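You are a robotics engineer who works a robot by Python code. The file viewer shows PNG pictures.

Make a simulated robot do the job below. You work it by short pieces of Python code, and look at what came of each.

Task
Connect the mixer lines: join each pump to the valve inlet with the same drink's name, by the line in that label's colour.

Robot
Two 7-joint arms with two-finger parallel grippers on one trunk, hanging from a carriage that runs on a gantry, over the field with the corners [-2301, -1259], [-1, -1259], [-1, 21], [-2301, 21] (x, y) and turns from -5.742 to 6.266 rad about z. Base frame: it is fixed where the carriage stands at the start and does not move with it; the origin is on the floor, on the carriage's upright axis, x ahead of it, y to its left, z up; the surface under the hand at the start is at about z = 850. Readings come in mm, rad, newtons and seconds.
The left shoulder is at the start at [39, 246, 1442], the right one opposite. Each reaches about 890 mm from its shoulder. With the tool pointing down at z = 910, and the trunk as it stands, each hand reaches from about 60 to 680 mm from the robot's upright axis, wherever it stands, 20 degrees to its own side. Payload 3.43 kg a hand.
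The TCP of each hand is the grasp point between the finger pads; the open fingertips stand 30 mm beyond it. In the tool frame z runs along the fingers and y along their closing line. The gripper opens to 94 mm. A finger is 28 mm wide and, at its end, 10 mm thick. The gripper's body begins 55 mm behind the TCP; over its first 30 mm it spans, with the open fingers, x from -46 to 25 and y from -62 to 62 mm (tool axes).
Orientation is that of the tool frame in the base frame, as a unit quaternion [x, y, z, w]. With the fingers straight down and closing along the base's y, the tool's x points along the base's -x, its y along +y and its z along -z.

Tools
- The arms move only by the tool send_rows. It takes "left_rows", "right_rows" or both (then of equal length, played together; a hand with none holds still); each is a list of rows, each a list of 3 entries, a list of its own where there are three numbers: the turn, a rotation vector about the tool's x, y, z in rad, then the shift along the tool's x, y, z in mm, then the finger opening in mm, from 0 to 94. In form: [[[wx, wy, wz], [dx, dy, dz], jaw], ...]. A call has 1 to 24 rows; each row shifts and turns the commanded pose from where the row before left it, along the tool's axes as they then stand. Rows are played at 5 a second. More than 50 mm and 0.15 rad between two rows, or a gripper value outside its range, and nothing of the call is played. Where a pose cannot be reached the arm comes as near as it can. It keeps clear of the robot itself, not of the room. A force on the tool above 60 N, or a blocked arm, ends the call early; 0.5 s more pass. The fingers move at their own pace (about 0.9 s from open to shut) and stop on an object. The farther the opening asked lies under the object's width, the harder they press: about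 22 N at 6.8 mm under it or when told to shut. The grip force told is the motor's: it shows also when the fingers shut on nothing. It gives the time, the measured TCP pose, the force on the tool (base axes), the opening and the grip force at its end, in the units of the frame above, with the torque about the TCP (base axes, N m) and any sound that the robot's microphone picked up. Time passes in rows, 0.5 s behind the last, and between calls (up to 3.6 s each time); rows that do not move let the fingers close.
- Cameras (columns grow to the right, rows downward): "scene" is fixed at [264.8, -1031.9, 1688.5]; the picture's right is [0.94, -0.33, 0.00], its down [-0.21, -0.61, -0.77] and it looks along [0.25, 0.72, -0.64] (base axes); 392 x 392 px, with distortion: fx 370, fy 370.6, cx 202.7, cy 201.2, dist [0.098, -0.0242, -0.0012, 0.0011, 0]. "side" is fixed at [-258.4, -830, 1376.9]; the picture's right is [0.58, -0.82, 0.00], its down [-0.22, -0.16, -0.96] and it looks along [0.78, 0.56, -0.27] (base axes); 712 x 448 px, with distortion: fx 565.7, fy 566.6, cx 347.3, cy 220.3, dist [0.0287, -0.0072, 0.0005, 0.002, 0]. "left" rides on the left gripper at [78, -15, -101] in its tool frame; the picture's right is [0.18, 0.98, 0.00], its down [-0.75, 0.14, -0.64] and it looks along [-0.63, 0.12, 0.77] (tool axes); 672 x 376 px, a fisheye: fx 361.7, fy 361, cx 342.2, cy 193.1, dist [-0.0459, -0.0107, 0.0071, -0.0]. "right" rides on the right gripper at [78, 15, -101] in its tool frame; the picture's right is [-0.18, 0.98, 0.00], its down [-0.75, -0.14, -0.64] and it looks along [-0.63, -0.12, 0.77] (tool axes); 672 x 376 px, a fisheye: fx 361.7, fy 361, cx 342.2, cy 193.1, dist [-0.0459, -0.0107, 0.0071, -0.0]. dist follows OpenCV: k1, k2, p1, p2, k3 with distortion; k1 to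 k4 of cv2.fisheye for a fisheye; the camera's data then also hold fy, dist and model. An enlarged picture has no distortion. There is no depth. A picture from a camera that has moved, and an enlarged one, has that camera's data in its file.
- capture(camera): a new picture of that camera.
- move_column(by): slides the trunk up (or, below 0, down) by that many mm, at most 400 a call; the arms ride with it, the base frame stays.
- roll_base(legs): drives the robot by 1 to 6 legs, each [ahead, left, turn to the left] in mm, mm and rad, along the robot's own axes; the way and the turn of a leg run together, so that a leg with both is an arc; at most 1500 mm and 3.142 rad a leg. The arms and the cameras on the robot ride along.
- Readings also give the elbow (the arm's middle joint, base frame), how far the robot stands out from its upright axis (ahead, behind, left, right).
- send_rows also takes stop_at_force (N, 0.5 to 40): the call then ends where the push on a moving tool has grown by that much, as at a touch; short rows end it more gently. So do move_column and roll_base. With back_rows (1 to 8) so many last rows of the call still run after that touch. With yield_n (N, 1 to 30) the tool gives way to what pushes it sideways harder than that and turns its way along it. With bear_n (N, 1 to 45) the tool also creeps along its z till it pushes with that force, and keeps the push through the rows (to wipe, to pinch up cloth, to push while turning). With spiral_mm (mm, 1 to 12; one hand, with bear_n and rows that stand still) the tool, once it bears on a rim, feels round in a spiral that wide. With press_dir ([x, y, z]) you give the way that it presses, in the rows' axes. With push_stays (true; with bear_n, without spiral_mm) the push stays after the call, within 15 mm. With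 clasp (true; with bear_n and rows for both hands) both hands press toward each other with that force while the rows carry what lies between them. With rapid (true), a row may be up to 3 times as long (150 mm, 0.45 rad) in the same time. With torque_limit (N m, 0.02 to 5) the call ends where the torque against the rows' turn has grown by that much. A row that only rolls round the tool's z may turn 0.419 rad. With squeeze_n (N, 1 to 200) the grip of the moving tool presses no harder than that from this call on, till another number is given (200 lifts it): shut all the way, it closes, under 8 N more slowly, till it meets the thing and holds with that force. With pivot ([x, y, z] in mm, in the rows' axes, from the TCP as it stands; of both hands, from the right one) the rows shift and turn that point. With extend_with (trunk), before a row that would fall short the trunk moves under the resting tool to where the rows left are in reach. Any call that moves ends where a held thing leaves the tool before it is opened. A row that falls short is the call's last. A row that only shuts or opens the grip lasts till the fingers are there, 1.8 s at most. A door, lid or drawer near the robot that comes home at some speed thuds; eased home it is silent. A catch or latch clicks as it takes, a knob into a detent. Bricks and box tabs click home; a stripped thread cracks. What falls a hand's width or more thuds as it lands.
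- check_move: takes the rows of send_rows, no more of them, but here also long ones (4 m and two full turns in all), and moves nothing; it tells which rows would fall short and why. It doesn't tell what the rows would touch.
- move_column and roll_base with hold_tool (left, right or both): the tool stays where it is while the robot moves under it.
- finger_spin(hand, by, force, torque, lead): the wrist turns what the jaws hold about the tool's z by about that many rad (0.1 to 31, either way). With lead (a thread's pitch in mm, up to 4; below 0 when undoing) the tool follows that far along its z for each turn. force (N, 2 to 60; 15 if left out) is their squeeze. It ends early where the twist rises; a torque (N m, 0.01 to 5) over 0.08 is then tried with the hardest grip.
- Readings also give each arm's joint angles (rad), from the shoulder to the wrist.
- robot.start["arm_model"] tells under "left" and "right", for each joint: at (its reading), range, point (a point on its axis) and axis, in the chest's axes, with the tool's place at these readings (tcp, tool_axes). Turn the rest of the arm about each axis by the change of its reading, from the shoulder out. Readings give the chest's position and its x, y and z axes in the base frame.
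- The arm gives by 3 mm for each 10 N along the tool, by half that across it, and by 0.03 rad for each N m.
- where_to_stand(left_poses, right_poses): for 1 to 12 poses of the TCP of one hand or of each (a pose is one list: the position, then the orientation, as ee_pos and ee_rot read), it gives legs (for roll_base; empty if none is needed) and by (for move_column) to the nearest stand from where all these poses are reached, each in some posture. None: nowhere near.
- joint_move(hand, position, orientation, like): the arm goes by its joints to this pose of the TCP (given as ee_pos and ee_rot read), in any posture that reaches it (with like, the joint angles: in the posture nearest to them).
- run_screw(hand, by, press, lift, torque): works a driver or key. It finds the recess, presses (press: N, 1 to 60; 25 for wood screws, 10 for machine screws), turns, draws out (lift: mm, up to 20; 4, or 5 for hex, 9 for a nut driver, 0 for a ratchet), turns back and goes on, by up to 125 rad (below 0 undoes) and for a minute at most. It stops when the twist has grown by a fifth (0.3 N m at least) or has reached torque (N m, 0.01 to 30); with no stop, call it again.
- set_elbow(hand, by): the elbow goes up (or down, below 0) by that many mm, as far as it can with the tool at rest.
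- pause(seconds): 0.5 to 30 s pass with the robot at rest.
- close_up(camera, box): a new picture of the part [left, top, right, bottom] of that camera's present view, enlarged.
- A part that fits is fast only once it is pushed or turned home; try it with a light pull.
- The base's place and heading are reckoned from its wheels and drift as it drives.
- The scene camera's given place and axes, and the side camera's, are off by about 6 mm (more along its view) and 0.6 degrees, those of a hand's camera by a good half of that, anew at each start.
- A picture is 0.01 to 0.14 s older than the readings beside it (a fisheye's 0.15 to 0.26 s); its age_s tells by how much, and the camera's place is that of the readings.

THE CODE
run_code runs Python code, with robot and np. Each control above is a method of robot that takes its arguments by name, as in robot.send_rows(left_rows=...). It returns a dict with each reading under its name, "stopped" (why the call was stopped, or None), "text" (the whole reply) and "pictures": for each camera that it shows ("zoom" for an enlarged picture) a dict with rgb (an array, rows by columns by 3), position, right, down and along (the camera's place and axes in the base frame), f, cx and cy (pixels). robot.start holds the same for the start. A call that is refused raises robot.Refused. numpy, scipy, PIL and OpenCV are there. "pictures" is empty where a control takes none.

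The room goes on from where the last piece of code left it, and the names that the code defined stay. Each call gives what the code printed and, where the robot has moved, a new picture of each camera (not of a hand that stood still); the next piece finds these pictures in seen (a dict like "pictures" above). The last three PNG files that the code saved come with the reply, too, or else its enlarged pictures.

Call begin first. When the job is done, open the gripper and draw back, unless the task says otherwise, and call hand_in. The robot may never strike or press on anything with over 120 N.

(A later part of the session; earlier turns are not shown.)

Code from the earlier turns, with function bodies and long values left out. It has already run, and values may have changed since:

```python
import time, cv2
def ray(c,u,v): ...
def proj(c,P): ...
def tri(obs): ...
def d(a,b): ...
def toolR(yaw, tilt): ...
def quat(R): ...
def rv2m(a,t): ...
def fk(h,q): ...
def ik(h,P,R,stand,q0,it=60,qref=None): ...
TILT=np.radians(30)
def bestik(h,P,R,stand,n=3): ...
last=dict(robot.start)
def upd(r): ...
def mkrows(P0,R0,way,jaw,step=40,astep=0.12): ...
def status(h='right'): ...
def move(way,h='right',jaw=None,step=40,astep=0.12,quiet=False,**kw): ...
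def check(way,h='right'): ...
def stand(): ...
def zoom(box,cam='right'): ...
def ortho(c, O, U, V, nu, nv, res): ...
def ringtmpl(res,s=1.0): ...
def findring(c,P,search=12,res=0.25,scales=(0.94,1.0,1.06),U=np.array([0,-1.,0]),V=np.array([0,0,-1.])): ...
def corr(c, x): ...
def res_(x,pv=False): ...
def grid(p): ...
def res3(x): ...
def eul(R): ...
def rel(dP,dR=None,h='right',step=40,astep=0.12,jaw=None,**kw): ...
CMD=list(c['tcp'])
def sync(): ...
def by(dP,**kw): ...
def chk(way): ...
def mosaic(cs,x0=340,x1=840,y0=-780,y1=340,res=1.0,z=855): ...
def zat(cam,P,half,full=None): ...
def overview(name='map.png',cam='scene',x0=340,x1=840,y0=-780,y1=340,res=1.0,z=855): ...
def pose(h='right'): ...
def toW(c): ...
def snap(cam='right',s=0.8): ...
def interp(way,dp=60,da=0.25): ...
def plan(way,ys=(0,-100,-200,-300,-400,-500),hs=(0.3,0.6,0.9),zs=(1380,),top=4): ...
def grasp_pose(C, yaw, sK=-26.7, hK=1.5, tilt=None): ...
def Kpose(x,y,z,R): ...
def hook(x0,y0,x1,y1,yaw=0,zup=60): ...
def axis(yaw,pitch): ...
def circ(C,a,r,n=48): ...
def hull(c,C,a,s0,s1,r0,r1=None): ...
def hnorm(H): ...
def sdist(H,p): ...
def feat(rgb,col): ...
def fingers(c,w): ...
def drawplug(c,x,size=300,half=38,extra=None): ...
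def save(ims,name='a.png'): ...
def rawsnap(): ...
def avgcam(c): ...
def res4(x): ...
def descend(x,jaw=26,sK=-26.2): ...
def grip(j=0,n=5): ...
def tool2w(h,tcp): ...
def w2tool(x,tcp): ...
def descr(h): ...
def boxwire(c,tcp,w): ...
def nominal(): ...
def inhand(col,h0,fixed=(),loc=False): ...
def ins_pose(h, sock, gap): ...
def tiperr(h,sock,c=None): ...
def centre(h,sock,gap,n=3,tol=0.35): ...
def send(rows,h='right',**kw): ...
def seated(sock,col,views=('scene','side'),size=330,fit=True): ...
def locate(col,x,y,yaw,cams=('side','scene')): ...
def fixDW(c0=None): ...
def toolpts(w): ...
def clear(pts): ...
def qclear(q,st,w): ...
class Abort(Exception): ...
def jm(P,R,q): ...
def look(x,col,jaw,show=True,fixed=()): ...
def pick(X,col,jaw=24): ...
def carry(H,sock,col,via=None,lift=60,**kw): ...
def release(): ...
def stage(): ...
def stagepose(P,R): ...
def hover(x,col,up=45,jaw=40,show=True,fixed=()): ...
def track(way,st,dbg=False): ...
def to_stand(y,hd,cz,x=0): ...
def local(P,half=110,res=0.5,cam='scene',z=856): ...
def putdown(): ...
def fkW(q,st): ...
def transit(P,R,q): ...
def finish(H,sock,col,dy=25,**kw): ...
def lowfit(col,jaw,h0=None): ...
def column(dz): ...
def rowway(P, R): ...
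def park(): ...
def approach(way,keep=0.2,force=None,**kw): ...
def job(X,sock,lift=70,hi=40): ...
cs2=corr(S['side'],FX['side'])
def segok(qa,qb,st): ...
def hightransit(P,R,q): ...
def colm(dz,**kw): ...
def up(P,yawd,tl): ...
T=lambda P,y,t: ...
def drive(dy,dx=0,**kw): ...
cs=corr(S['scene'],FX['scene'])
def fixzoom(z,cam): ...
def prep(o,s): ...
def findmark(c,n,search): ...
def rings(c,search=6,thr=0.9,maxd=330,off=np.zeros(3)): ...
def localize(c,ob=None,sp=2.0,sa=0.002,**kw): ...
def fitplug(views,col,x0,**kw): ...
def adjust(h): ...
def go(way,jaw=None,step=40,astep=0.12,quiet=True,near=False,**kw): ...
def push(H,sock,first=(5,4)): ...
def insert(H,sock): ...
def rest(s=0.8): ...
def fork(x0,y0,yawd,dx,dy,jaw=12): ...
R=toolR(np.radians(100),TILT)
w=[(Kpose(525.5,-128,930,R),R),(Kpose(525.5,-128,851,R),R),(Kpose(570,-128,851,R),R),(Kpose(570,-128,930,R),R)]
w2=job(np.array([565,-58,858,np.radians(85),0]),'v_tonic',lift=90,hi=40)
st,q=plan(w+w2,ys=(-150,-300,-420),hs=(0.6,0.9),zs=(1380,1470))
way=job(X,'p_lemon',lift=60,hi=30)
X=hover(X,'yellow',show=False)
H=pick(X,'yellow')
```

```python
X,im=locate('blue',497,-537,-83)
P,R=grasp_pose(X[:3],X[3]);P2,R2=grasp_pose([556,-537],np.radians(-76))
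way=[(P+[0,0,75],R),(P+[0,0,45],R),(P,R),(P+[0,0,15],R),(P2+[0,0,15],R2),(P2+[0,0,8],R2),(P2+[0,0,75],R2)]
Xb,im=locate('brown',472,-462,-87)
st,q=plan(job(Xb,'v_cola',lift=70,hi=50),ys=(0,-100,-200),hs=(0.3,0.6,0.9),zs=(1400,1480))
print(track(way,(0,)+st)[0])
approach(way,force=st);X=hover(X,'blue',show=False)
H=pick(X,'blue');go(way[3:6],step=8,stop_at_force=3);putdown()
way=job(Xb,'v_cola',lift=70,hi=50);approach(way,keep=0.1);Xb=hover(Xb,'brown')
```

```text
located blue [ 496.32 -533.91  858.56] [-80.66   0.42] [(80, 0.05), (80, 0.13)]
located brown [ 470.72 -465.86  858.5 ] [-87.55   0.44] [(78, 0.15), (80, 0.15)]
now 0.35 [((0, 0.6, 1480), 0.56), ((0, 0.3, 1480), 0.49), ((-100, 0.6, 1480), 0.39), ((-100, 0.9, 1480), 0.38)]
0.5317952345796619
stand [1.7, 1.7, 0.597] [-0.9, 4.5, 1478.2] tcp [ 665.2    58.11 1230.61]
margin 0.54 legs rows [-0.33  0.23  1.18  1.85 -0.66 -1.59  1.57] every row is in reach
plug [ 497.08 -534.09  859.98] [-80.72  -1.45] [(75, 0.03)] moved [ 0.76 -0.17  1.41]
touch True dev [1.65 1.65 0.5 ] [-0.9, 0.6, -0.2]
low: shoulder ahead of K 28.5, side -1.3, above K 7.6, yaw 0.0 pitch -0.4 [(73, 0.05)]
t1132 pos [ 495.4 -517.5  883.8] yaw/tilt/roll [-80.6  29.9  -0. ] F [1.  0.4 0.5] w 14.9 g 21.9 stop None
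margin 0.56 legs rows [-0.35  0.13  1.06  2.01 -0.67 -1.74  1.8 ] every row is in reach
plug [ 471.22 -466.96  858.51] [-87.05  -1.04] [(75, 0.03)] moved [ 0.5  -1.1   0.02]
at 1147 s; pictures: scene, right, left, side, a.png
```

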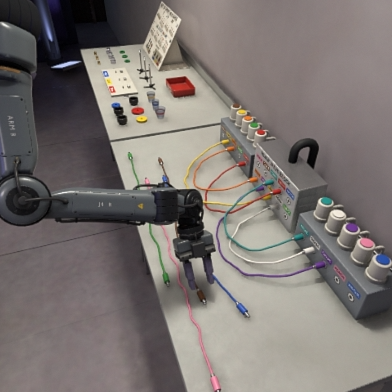

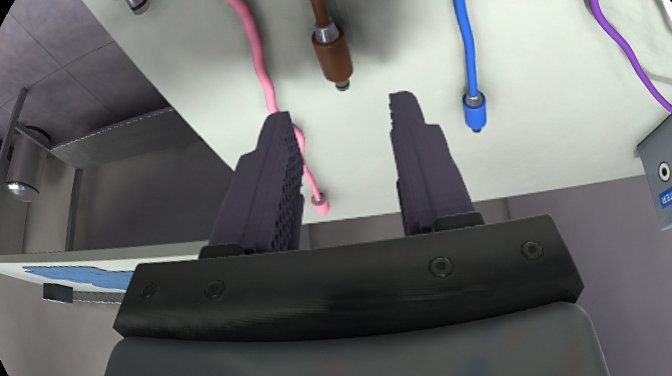

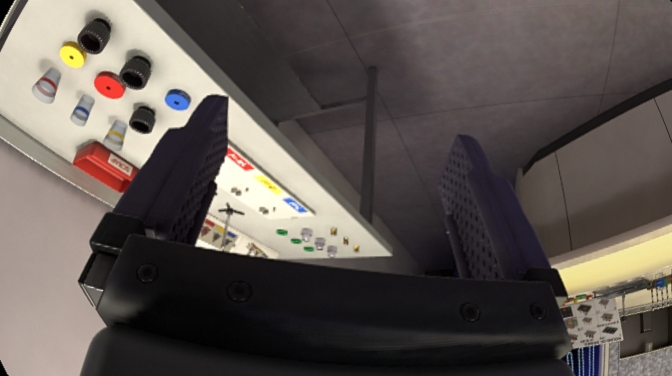

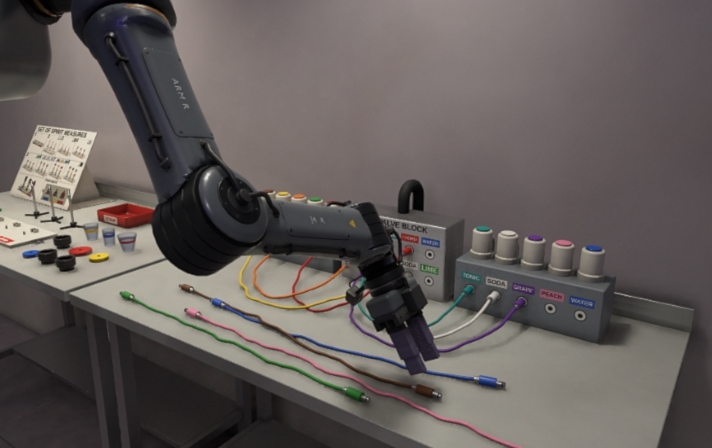

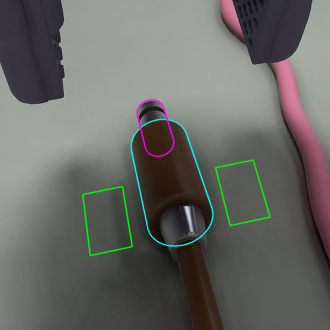

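```python
H=pick(Xb,'brown');by([0,0,30],step=10)
via=[way[3],T([630,-340,1080],-40,30),T([715,-150,1080],-5,30),way[4],way[5]]
t=chk(via+way[6:]);print(t)
if 'every row' not in t: via=way[3:6]
finish(H,'v_cola','brown',via=via)
park();_=overview(y1=400)
```

```text
touch True dev [ 0.8   1.44 -0.21] [-0.9, 0.1, 0.6]
low: shoulder ahead of K 28.8, side -1.4, above K 7.2, yaw 0.1 pitch -0.4 [(73, 0.04)]
low: shoulder ahead of K 27.9, side -1.0, above K 7.2, yaw 0.1 pitch -0.4 [(73, 0.05)]
t1156 pos [ 470.  -451.1  884.2] yaw/tilt/roll [-87.2  30.1   0.1] F [ 0.2 -0.4 -0.3] w 14.3 g 21.7 stop None
every row is in reach
drift [-0.97 -0.75 -0.27] 0.02 25 0.08
loc 25 0.08 [-0.21  0.71  0.52] [-0.22 30.31  0.02]
held: shoulder ahead of K 27.9, side 0.2, above K 7.2, yaw 0.4 pitch -0.2 [(14, 0.03)]
 tip err [-12.3    1.98   0.49] [0.24 0.11] 25 0.08
 tip err [-3.83 -0.82 -0.26] [0.25 0.12] 23 0.09
 tip err [-3.6   0.04 -0.4 ] [0.26 0.14] 23 0.09
 tip err [-4.11  0.32  0.33] [0.25 0.1 ] 23 0.08
NOTE ['heard: snap']
push [(-4.4, 6.0, -0.1), (-4.9, 9.7, -0.2), (-6.8, 10.4, 0.0), (-8.4, 11.1, 0.0), (-10.0, 11.7, 0.1), (-7.6, 13.7, -0.0), (-8.8,)] snap True depth [15.2   0.22 -0.37] [-8.5, 0.0, -2.8]
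pull [4.9, -0.3, 0.1] depth [15.3   0.21 -0.23]
seat v_cola [ 0.06  0.34 -0.16] [-0.34 -0.42] [(75, 0.01)] 24
at 1197 s; pictures: scene, right, side, a.png, map.png
```

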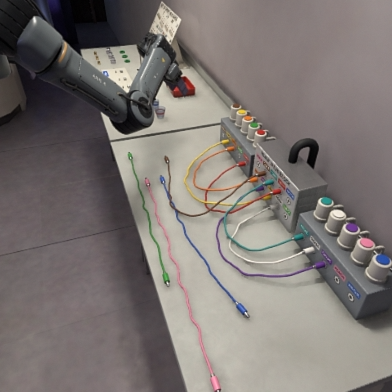

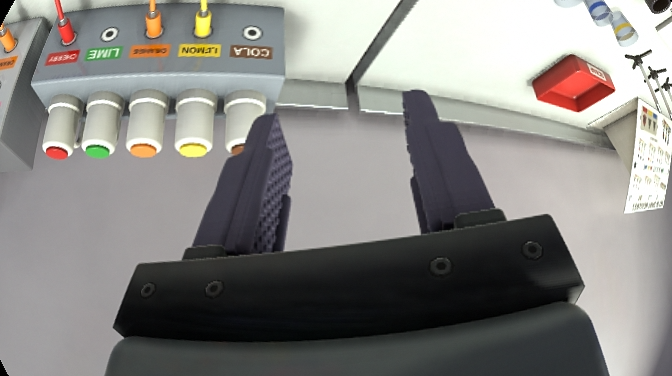

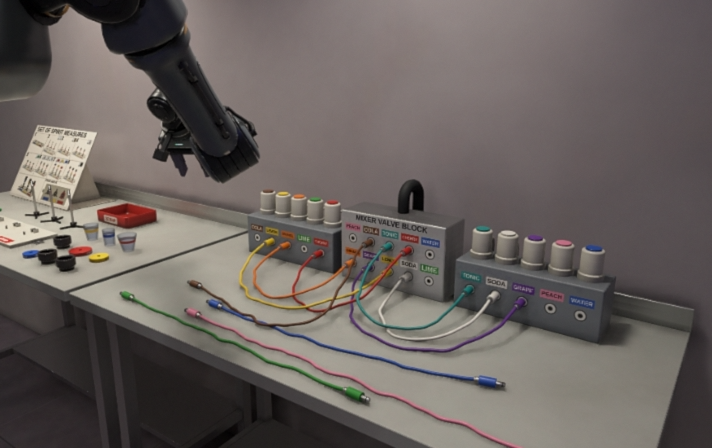

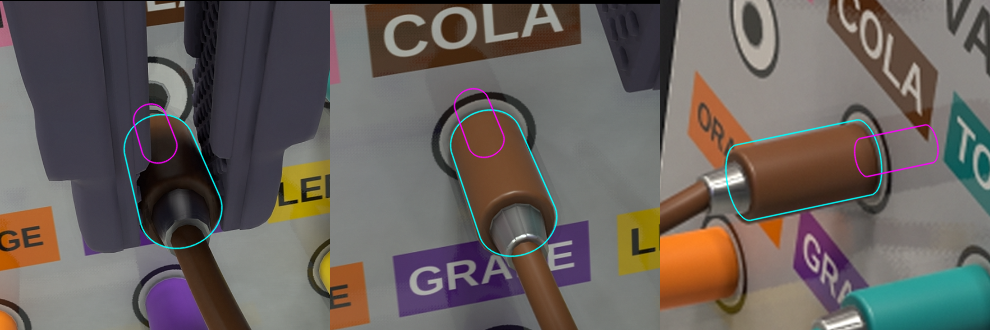

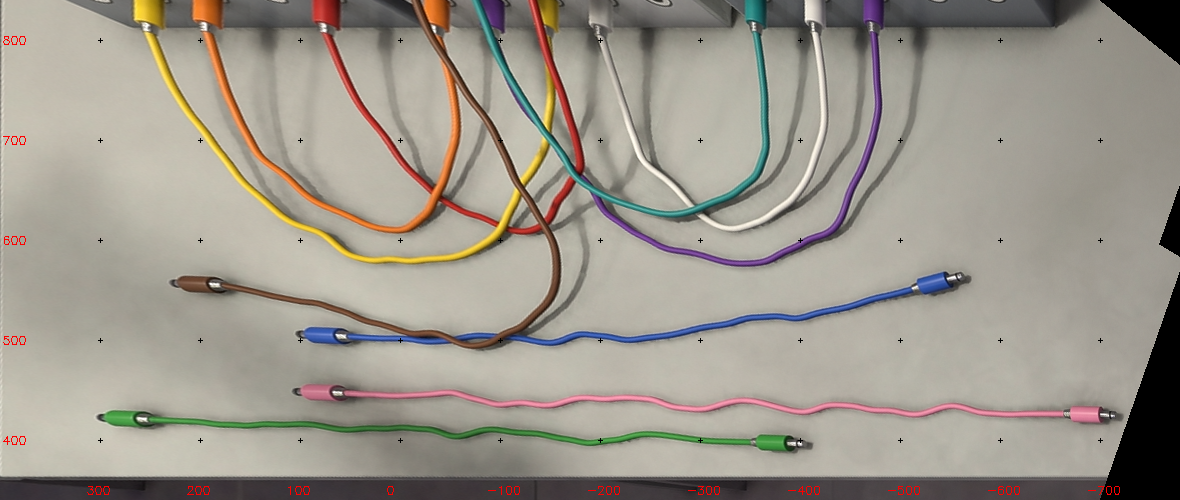

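```python
X,im=locate('brown',556,196,87)
way=job(X,'p_cola',lift=100,hi=90)
approach(way,ys=(0,),hs=(0.9,1.1),zs=(1380,1450),keep=0.3);X=hover(X,'brown',show=False)
H=pick(X,'brown');by([0,0,30],step=10)
finish(H,'p_cola','brown',via=way[3:6],dy=-15)
park();_=overview(y1=400)
```

```text
located brown [554.8  192.18 858.66] [86.62 -0.9 ] [(76, 0.07), (75, 0.17)]
now -1.00 [((0, 1.1, 1450), 0.4), ((0, 0.9, 1450), 0.33), ((0, 0.9, 1380), -1.0), ((0, 1.1, 1380), -1.0)]
stand [-0.5, 1.0, 1.104] [-2.0, 4.8, 1449.0] tcp [ 426.64  519.74 1102.91]
margin 0.39 legs rows [-0.34  0.94  0.33  2.01 -1.2  -0.43  1.16] every row is in reach
resync [ 0.32 -1.81 -0.53] [ 0.02  0.08 -0.09]
plug [555.03 193.03 857.57] [87.7  -0.29] [(75, 0.04)] moved [ 0.23  0.85 -1.09]
touch True dev [-0.22  1.23  0.38] [0.4, -0.2, 0.3]
low: shoulder ahead of K 27.5, side 0.6, above K 7.0, yaw -0.0 pitch -0.2 [(73, 0.01)]
t1215 pos [553.  177.5 883.7] yaw/tilt/roll [87.7 30.   0.1] F [ 0.2 -0.4  0. ] w 14.6 g 22.1 stop None
drift [ 1.35 -0.09 -0.03] 0.03 10 0.09
loc 9 0.13 [ 0.73 -0.43  0.12] [-0.14 30.03  0.17]
held: shoulder ahead of K 27.5, side 0.4, above K 7.0, yaw 0.3 pitch 0.1 [(15, 0.02)]
 tip err [-11.32  -0.43   0.08] [0.22 0.1 ] 9 0.12
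 tip err [-4.67  0.18 -0.99] [ 0.25 -0.01] 11 0.11
 tip err [-3.83 -0.13  0.06] [ 0.26 -0.02] 11 0.13
NOTE ['heard: snap']
push [(-3.0, 6.7, 0.1), (-3.1, 9.7, 0.3), (-5.0, 10.9, 0.2), (-7.4, 11.7, 0.4), (-9.4, 12.3, 0.4), (-11.7, 12.6, 0.6), (-9.1,)] snap True depth [16.26  0.04 -0.04] [-9.5, -0.7, 0.2]
pull [6.5, 0.7, -2.8] depth [15.91  0.25  0.21]
seat p_cola [0.8  0.28 0.03] [ 0.17 -1.07] [(75, 0.05)] 10
at 1253 s; pictures: scene, right, left, side, a.png, map.png
```

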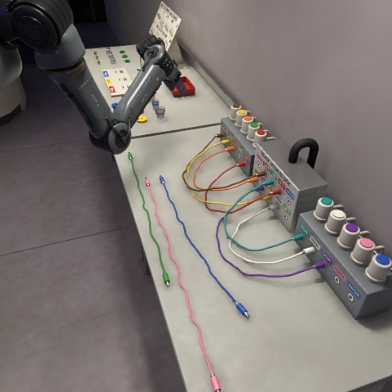

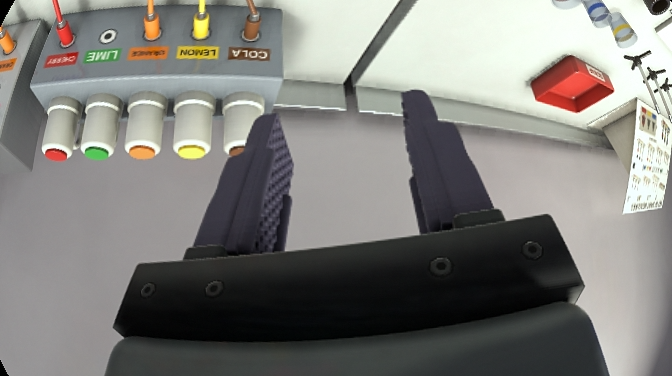

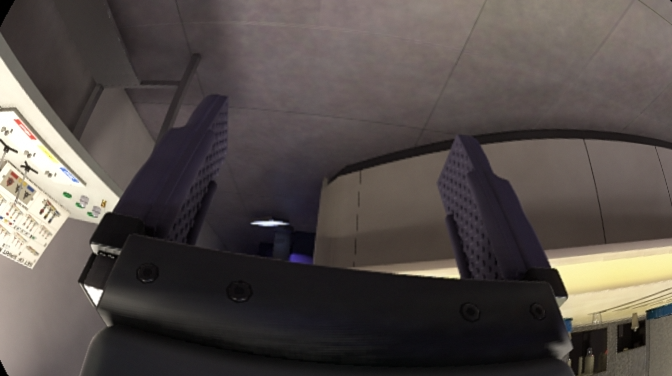

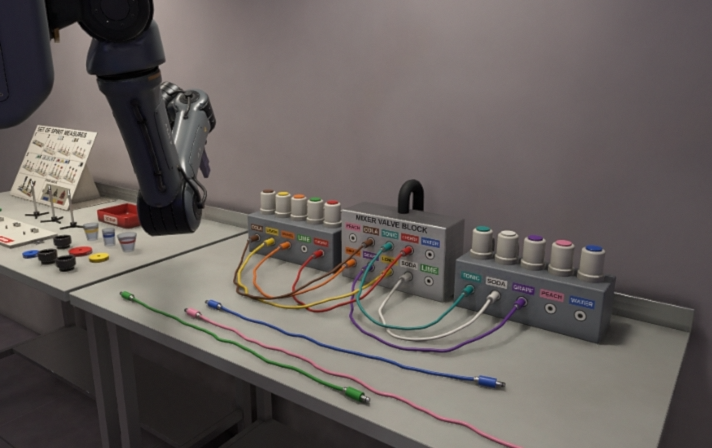

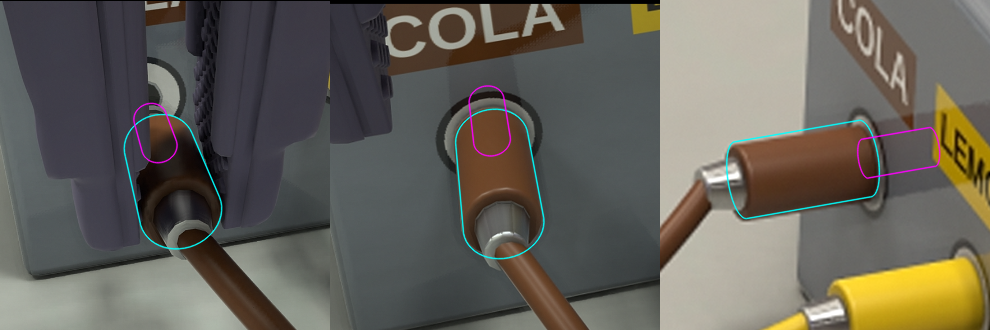

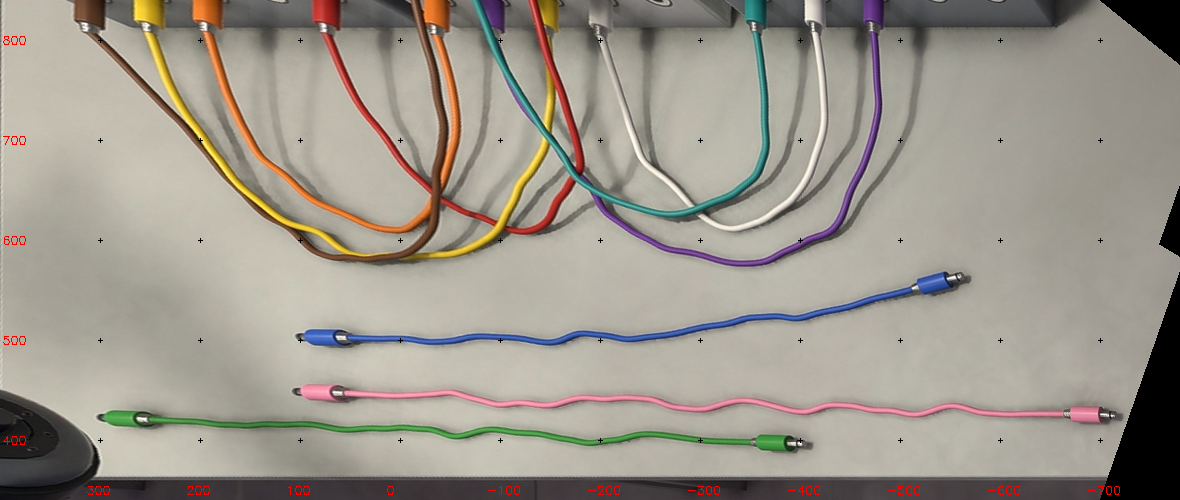

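```python
X,im=locate('green',422,272,88,cams=('side',))
w=job(X,'p_lime',lift=100,hi=110)
way=w[:4]+[T([450,215,1070],65,35),T([600,130,1110],30,35)]+w[4:]
approach(way,ys=(0,-120,-240),hs=(0.6,0.9,1.1),zs=(1450,1520),keep=0.25);X=hover(X,'green',show=False)
H=pick(X,'green');by([0,0,30],step=10)
finish(H,'p_lime','green',via=way[3:8],dy=0)
park();_=overview(y1=400)
```

```text
located green [422.53 266.52 857.65] [86.55 -0.91] [(76, 0.05)]
now -1.00 [((-120, 1.1, 1520), 0.51), ((-120, 1.1, 1450), 0.48), ((0, 0.9, 1520), 0.48), ((-240, 1.1, 1450), 0.38)]
stand [0.4, -118.4, 1.101] [-1.9, -116.9, 1519.4] tcp [ 618.81  129.68 1200.44]
margin 0.51 legs rows [ 0.13  0.24 -0.03  1.72 -1.05 -1.08  0.76] every row is in reach
plug [422.94 264.81 858.21] [87.87 -0.27] [(75, 0.03)] moved [ 0.4  -1.72  0.56]
touch True dev [-0.92 -0.04 -0.06] [-0.2, 0.4, -0.5]
low: shoulder ahead of K 27.2, side 0.5, above K 7.7, yaw 0.0 pitch 0.1 [(73, 0.01)]
t1269 pos [420.3 248.9 883.6] yaw/tilt/roll [88.  30.1 -0. ] F [-0.2 -0.3 -0.5] w 14.5 g 22.4 stop None
drift [-0.5  -0.13  0.28] 0.01 14 0.07
loc 15 0.09 [-0.1   0.29  0.18] [-0.44 29.99  0.28]
held: shoulder ahead of K 27.1, side 0.3, above K 7.5, yaw 0.2 pitch 0.6 [(13, 0.03)]
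 tip err [-12.15   0.08   0.29] [-0.13  0.63] 15 0.09
 tip err [-3.4   0.5  -0.65] [-0.14  0.74] 15 0.08
 tip err [-3.8  -0.48 -0.01] [-0.13  0.09] 16 0.09
 tip err [-3.76 -0.5   0.89] [-0.14  0.09] 17 0.08
NOTE ['heard: snap']
push [(-3.4, 6.3, 0.1), (-3.6, 10.1, 0.1), (-6.2, 10.9, 0.1), (-8.5, 11.1, 0.1), (-10.5, 12.2, -0.1), (-11.9, 12.4, -0.0), (-8.9,)] snap True depth [15.17  0.08 -0.59] [-9.5, 1.3, -1.6]
pull [7.2, 2.4, -1.7] depth [15.29 -0.04 -0.16]
seat p_lime [-0.59  0.24  0.04] [-0.02 -0.48] [(75, 0.04)] 19
at 1316 s; pictures: scene, right, left, side, a.png, map.png
```

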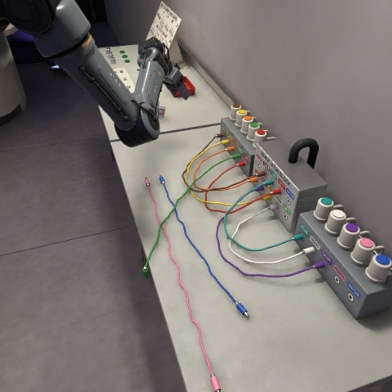

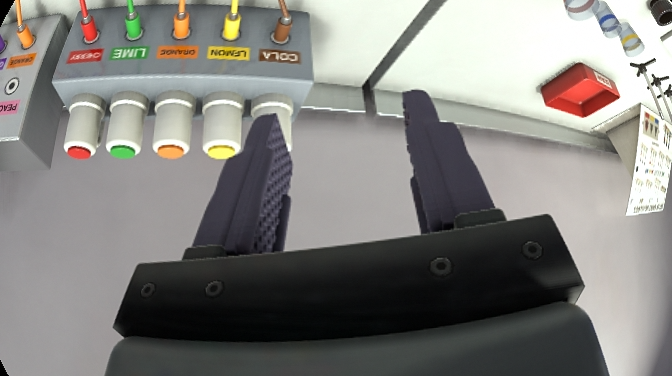

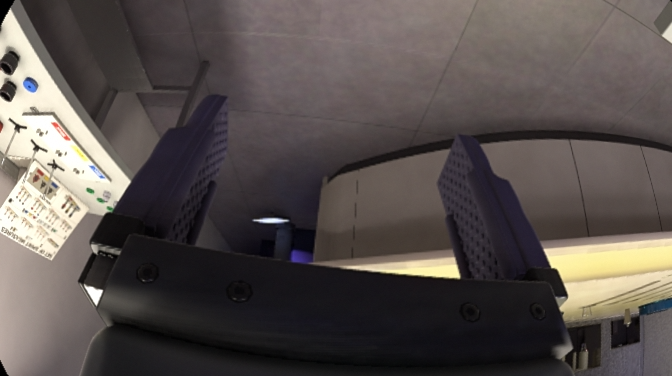

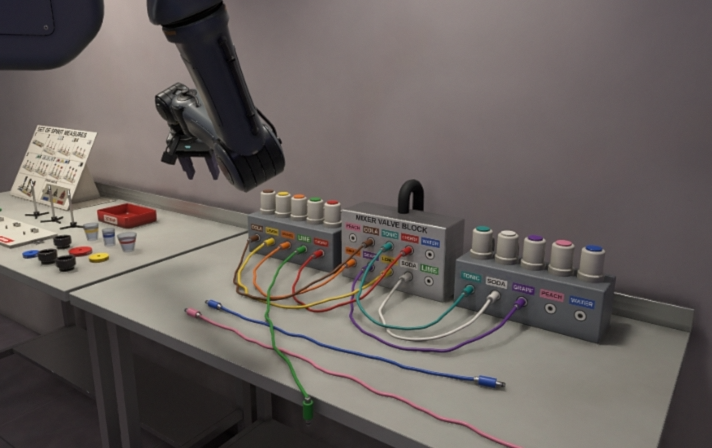

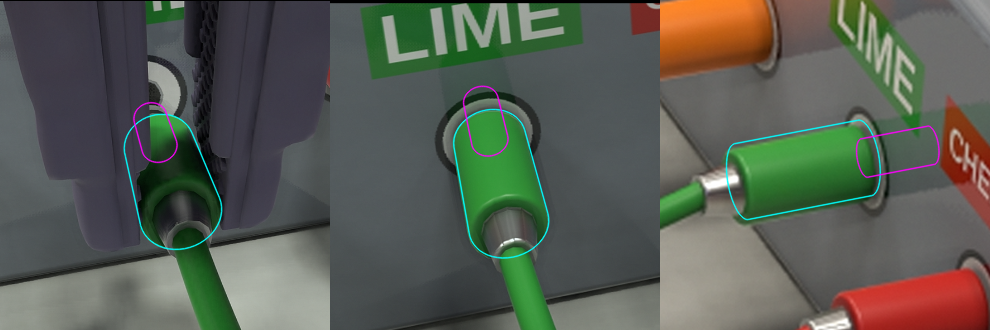

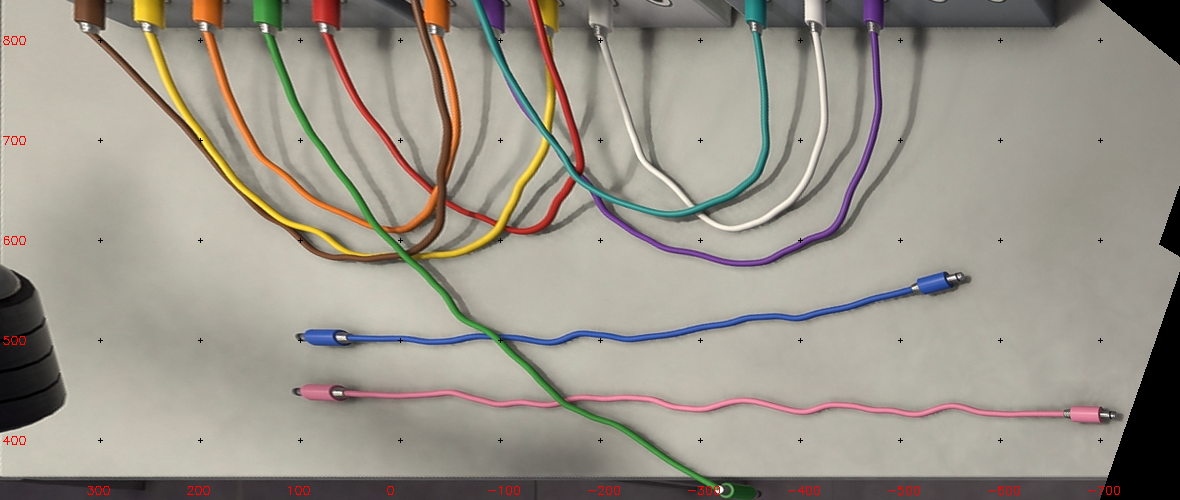

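```python
za=zat('scene',[385,-280,850],85);zb=zat('side',[385,-280,850],70)
def centerline(z,col,x0,x1):
    o=ortho(z,[385,-280,853],[0,-1,0],[-1,0,0],601,401,0.3);m=feat(o,col)>0.6;out=[]
    for x in np.arange(x0,x1,10):
        v=int(200+(385-x)/0.3);u=np.nonzero(m[v])[0]
        out.append((x,round(-280-(u.mean()-300)*0.3,1) if len(u) else None))
    return out
print(centerline(za,'green',370,430));print(centerline(zb,'green',370,430))
save([cv2.resize(za['rgb'],(448,448)),zb['rgb']])
for tl in (0,15):
  for yw in (57,):
    R=toolR(np.radians(yw),np.radians(tl));R2=toolR(np.radians(yw+20),np.radians(tl))
    w=[(np.array([395,-265,960.]),R),(np.array([395,-265,881.]),R),(np.array([400,-265,970.]),R),(np.array([480,-320,970.]),R2),(np.array([480,-320,885.]),R2)]
    plan(w,ys=(0,-200,-400),hs=(0.,0.4,0.8),zs=(1480,))
```

```text
[(np.int64(370), np.float64(-284.6)), (np.int64(380), np.float64(-267.2)), (np.int64(390), np.float64(-252.7)), (np.int64(400), np.float64(-238.8)), (np.int64(410), np.float64(-223.8)), (np.int64(420), np.float64(-201.6))]
[(np.int64(370), np.float64(-288.2)), (np.int64(380), np.float64(-272.0)), (np.int64(390), np.float64(-258.1)), (np.int64(400), np.float64(-245.2)), (np.int64(410), np.float64(-231.7)), (np.int64(420), np.float64(-216.8))]
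Traceback (most recent call last):
  File "code90", line 9, in <module>
    save([cv2.resize(za['rgb'],(448,448)),zb['rgb']])
    ~~~~^^^^^^^^^^^^^^^^^^^^^^^^^^^^^^^^^^^^^^^^^^^^^
  File "code24", line 63, in save
    def save(ims,name='a.png'): Image.fromarray(np.hstack(ims)).save(name)
                                                ~~~~~~~~~^^^^^
ValueError: all the input array dimensions except for the concatenation axis must match exactly, but along dimension 0, the array at index 0 has size 448 and the array at index 1 has size 449
at 1316 s; pictures: 2117_zoom.png, 2118_zoom.png
```

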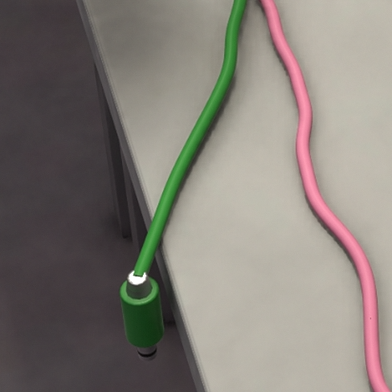

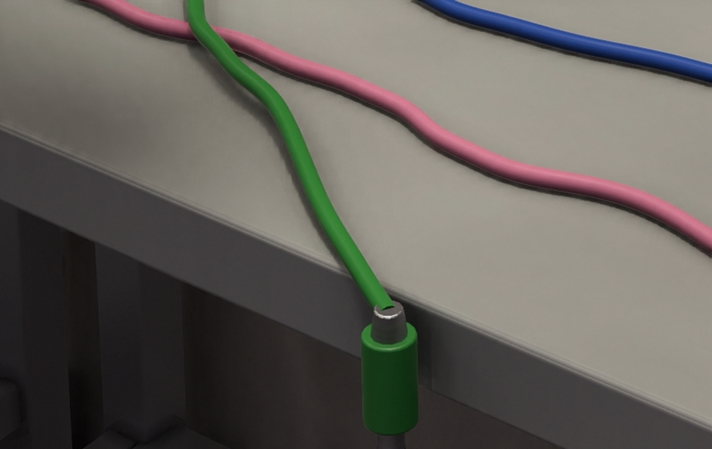

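```python
R=toolR(np.radians(54.5),0);R2=toolR(np.radians(75),0)
w=[(np.array([384,-264,950.]),R),(np.array([384,-264,882.]),R),(np.array([390,-264,975.]),R),(np.array([485,-368,975.]),R2),(np.array([485,-368,930.]),R2),(np.array([496,-325,885.]),R2)]
st,q=plan(w,ys=(0,-200,-400),hs=(0.,0.4,0.8),zs=(1480,1560))
print(q)
```

```text
now 0.12 [((0, 0.8, 1560), 0.55), ((-200, 0.8, 1560), 0.53), ((0, 0.4, 1560), 0.53), ((0, 0.4, 1480), 0.46)]
[-0.22  1.42 -1.2   1.84 -0.16 -0.42  1.43]
at 1316 s; pictures: none, as the robot has not moved
```

```python
approach(w,force=st)
go([(np.array([384,-264,915.]),R)],jaw=26);c=sync()
z=zat('right',[384,-264,857],45,c);Pg=np.array([384,-264,882.])
foot=[(proj(z,np.array([[14,sg*13,25],[14,sg*23,25],[-14,sg*23,25],[-14,sg*13,25]])@R.T+Pg),(0,255,0)) for sg in(1,-1)]
im=z['rgb'].copy()
for H_,cl in foot: cv2.polylines(im,[np.round(H_).astype(np.int32)],True,cl,1)
save([cv2.resize(im,(400,400))[::-1,::-1]])
```

```text
stand [-5.3, 1.4, 0.802] [-4.1, 0.7, 1557.3] tcp [ 688.71  135.72 1169.27]
margin 0.55 legs rows [-0.89 -0.07  1.07  2.03 -1.25 -0.33  0.25] every row is in reach
at 1327 s; pictures: scene, right, left, side, a.png
```

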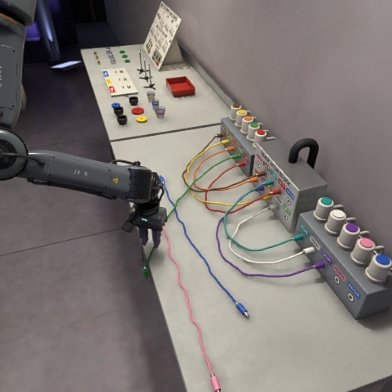

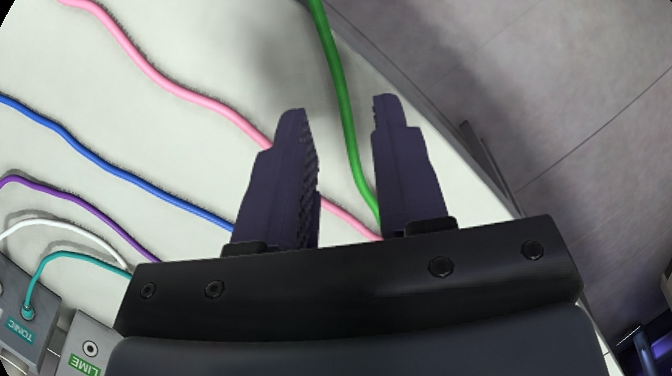

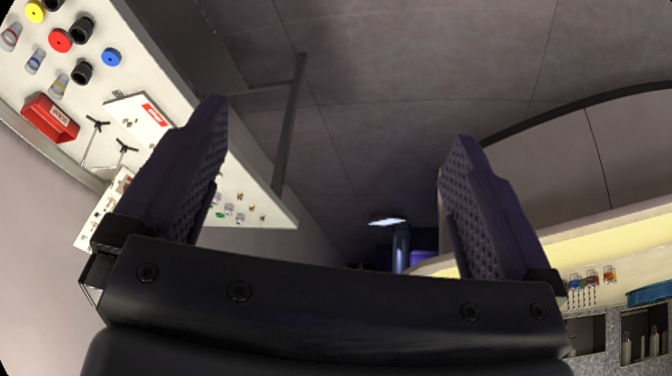

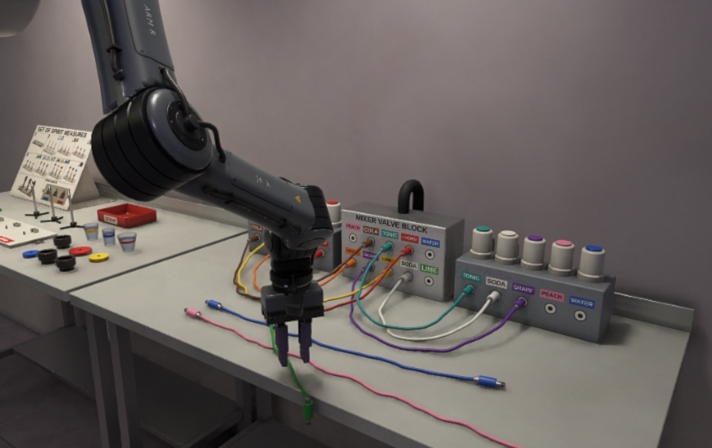

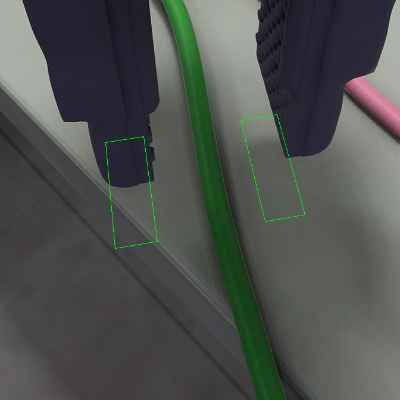

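```python
go([(np.array([384,-264,894.]),R)]);go([(np.array([384,-264,877.]),R)],step=2,stop_at_force=2.5,quiet=False)
if not last['stopped'] or CMD[0][2]>883: raise Abort('touch')
by([0,0,1.0]);grip(1.5,5);status()
by([-3,0,95],step=8,stop_at_force=4);status();print(chk(w[3:]))
go([w[3]],step=10,astep=0.05,stop_at_force=3,quiet=False);rest(1.5)
save([zat('side',[470,-400,900],80)['rgb']])
```

```text
t1330 pos [ 383.  -263.   879.9] yaw/tilt/roll [54.3  0.1  0.2] F [-0.5  0.9  0. ] w 26.4 g 0.0 stop stopped in row 9 (right hand): the force on the tool changed by as much as was asked; the commanded pose now lies on the row's line, as far along as the tool got
t1332 pos [ 384.6 -263.2  880.2] yaw/tilt/roll [54.3  0.1  0.1] F [ 0.  -0.6  0.6] w 5.5 g 22.0 stop None
t1337 pos [ 380.4 -262.1  976.2] yaw/tilt/roll [54.3  0.1  0.1] F [ 0.7  1.2 -1.1] w 5.5 g 21.8 stop None
every row is in reach
t1344 pos [ 484.7 -367.1  974.9] yaw/tilt/roll [75.  -0.   0.2] F [ 0.1  0.5 -1. ] w 5.5 g 22.1 stop None
at 1346 s; pictures: scene, right, side, a.png
```

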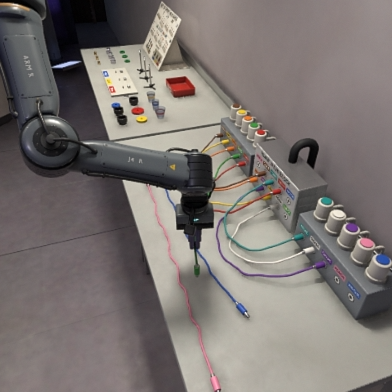

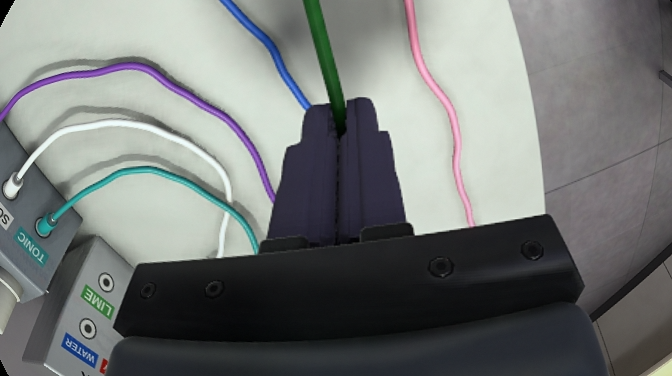

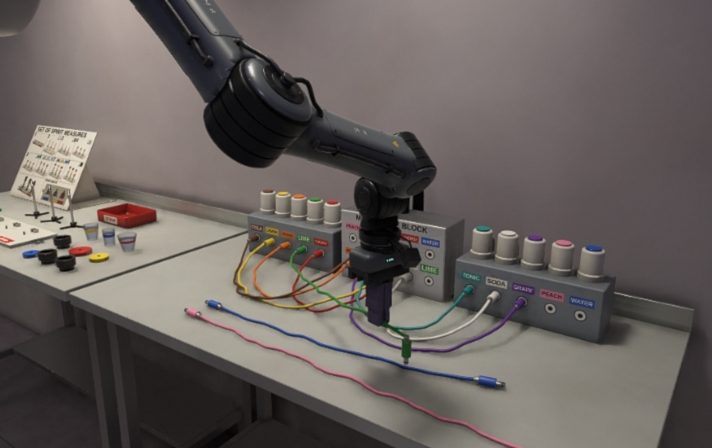

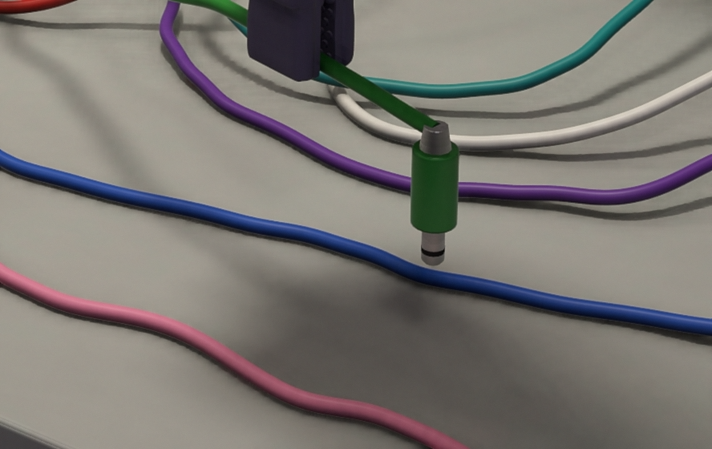

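```python
tip,e=tri([(cs,197,277),(cs2,406,364)]);print(tip,e)
dz=tip[2]-850
sh=np.array([478-tip[0]-4,0,0]);print(dz,sh)
by(sh+[0,0,-dz+4],step=6);rest(1.5);by([0,0,-5],step=3)
z0_=CMD[0][2];P0_=CMD[0].copy();u=np.array([np.cos(np.radians(80)),np.sin(np.radians(80)),0])
go([(P0_+u*a-[0,0,b],None) for a,b in [(14,2),(27,8),(39,19),(47,33),(50,min(46,z0_-886))]],step=4,stop_at_force=4,quiet=False)
by([0,0,-(CMD[0][2]-878)],step=2,stop_at_force=2.5);by([0,0,1]);grip(20,4);sync();by([0,0,80],step=15)
park();_=overview(y1=400)
```

```text
[ 470.89 -430.45  895.1 ] [0.2 0.2]
45.10179062094767 [3.11 0.   0.  ]
t1355 pos [ 497.4 -319.6  885.5] yaw/tilt/roll [75.  -0.   0.2] F [-0.4 -0.2 -0.6] w 5.5 g 22.5 stop None
DEV [-3.9  3.6 -0.5] 0.2
at 1366 s; pictures: scene, right, side, map.png
```

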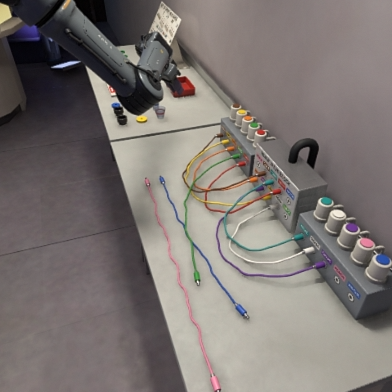

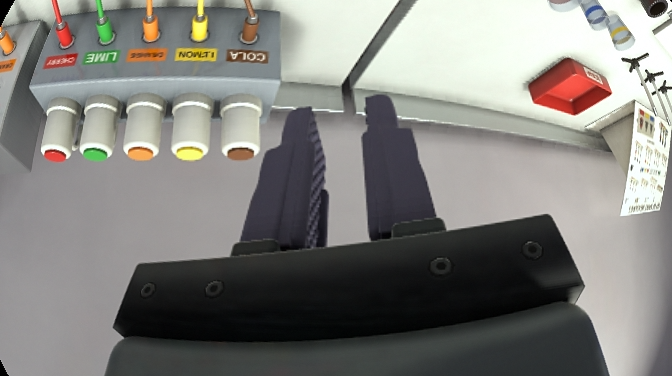

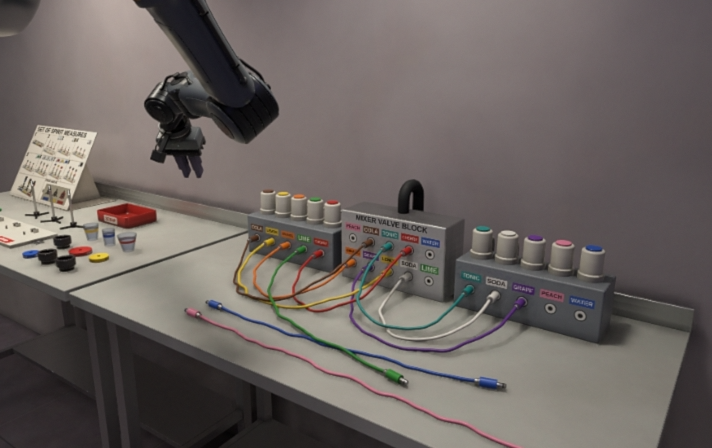

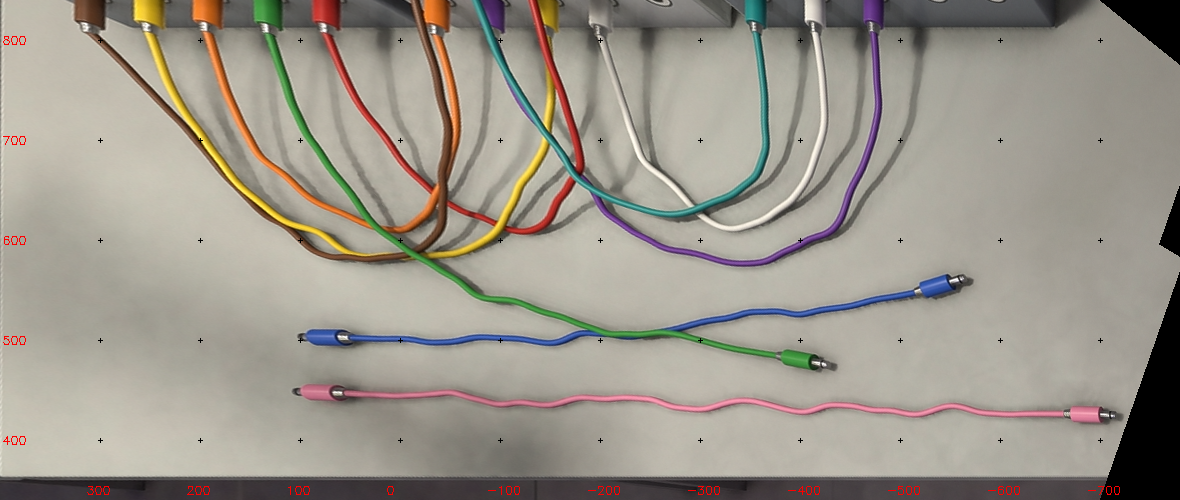

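```python
X,im=locate('green',480,-402,-100)
w=job(X,'v_lime',lift=70,hi=100);way=w[:4]+[T([620,-345,1040],-45,30)]+w[4:]
approach(way,ys=(0,-120),hs=(0.3,0.6,0.9),zs=(1450,1500),force=(0,0.6,1470));X=hover(X,'green',show=False)
H=pick(X,'green');by([0,0,30],step=10)
finish(H,'v_lime','green',via=way[3:7],dy=-10,stop_at_force=5)
park();_=overview(y1=400)
```

```text
located green [ 479.87 -403.41  858.51] [-101.3     0.87] [(79, 0.04), (79, 0.12)]
stand [-7.6, 1.8, 0.602] [-4.4, 0.3, 1469.6] tcp [ 655.23  122.99 1041.04]
margin 0.3 legs rows [-0.33  0.28  0.81  1.92 -0.58 -1.56  1.55] every row is in reach
plug [ 480.65 -406.22  858.76] [-100.72   -0.41] [(75, 0.04)] moved [ 0.78 -2.8   0.26]
touch True dev [ 1.31  0.38 -0.09] [0.3, -0.1, 0.5]
low: shoulder ahead of K 27.3, side -0.6, above K 7.4, yaw 0.1 pitch -0.3 [(68, 0.04)]
t1384 pos [ 483.6 -389.8  882.7] yaw/tilt/roll [-100.7   30.1    0.4] F [-0.1  0.2 -1.1] w 14.8 g 22.6 stop None
drift [ 0.77  0.39 -0.16] -0.04 18 0.05
loc 12 0.06 [ 0.3  -0.21  0.32] [-0.11 30.39 -0.08]
held: shoulder ahead of K 27.3, side 0.2, above K 7.2, yaw 0.0 pitch 0.1 [(14, 0.01)]
 tip err [-11.75   0.6    0.45] [-0.12  0.49] 12 0.06
 tip err [-3.76  0.34 -1.  ] [-0.11  0.49] 11 0.05
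 tip err [-3.96  0.26 -0.14] [-0.11  0.43] 12 0.04
NOTE ['heard: snap']
push [(-4.1, 6.1, -0.2), (-5.9, 10.3, -0.2), (-6.9, 10.6, -0.0), (-8.6, 11.1, 0.1), (-10.9, 11.6, 0.1), (-9.3, 13.8, 0.2), (-9.6,)] snap True depth [14.97 -0.   -0.05] [-9.2, -0.1, -1.6]
pull [7.3, -0.6, -0.5] depth [15.08  0.03  0.08]
seat v_lime [-0.    0.5  -0.02] [-0.25 -0.48] [(74, 0.05)] 24
at 1438 s; pictures: scene, right, left, side, a.png, map.png
```

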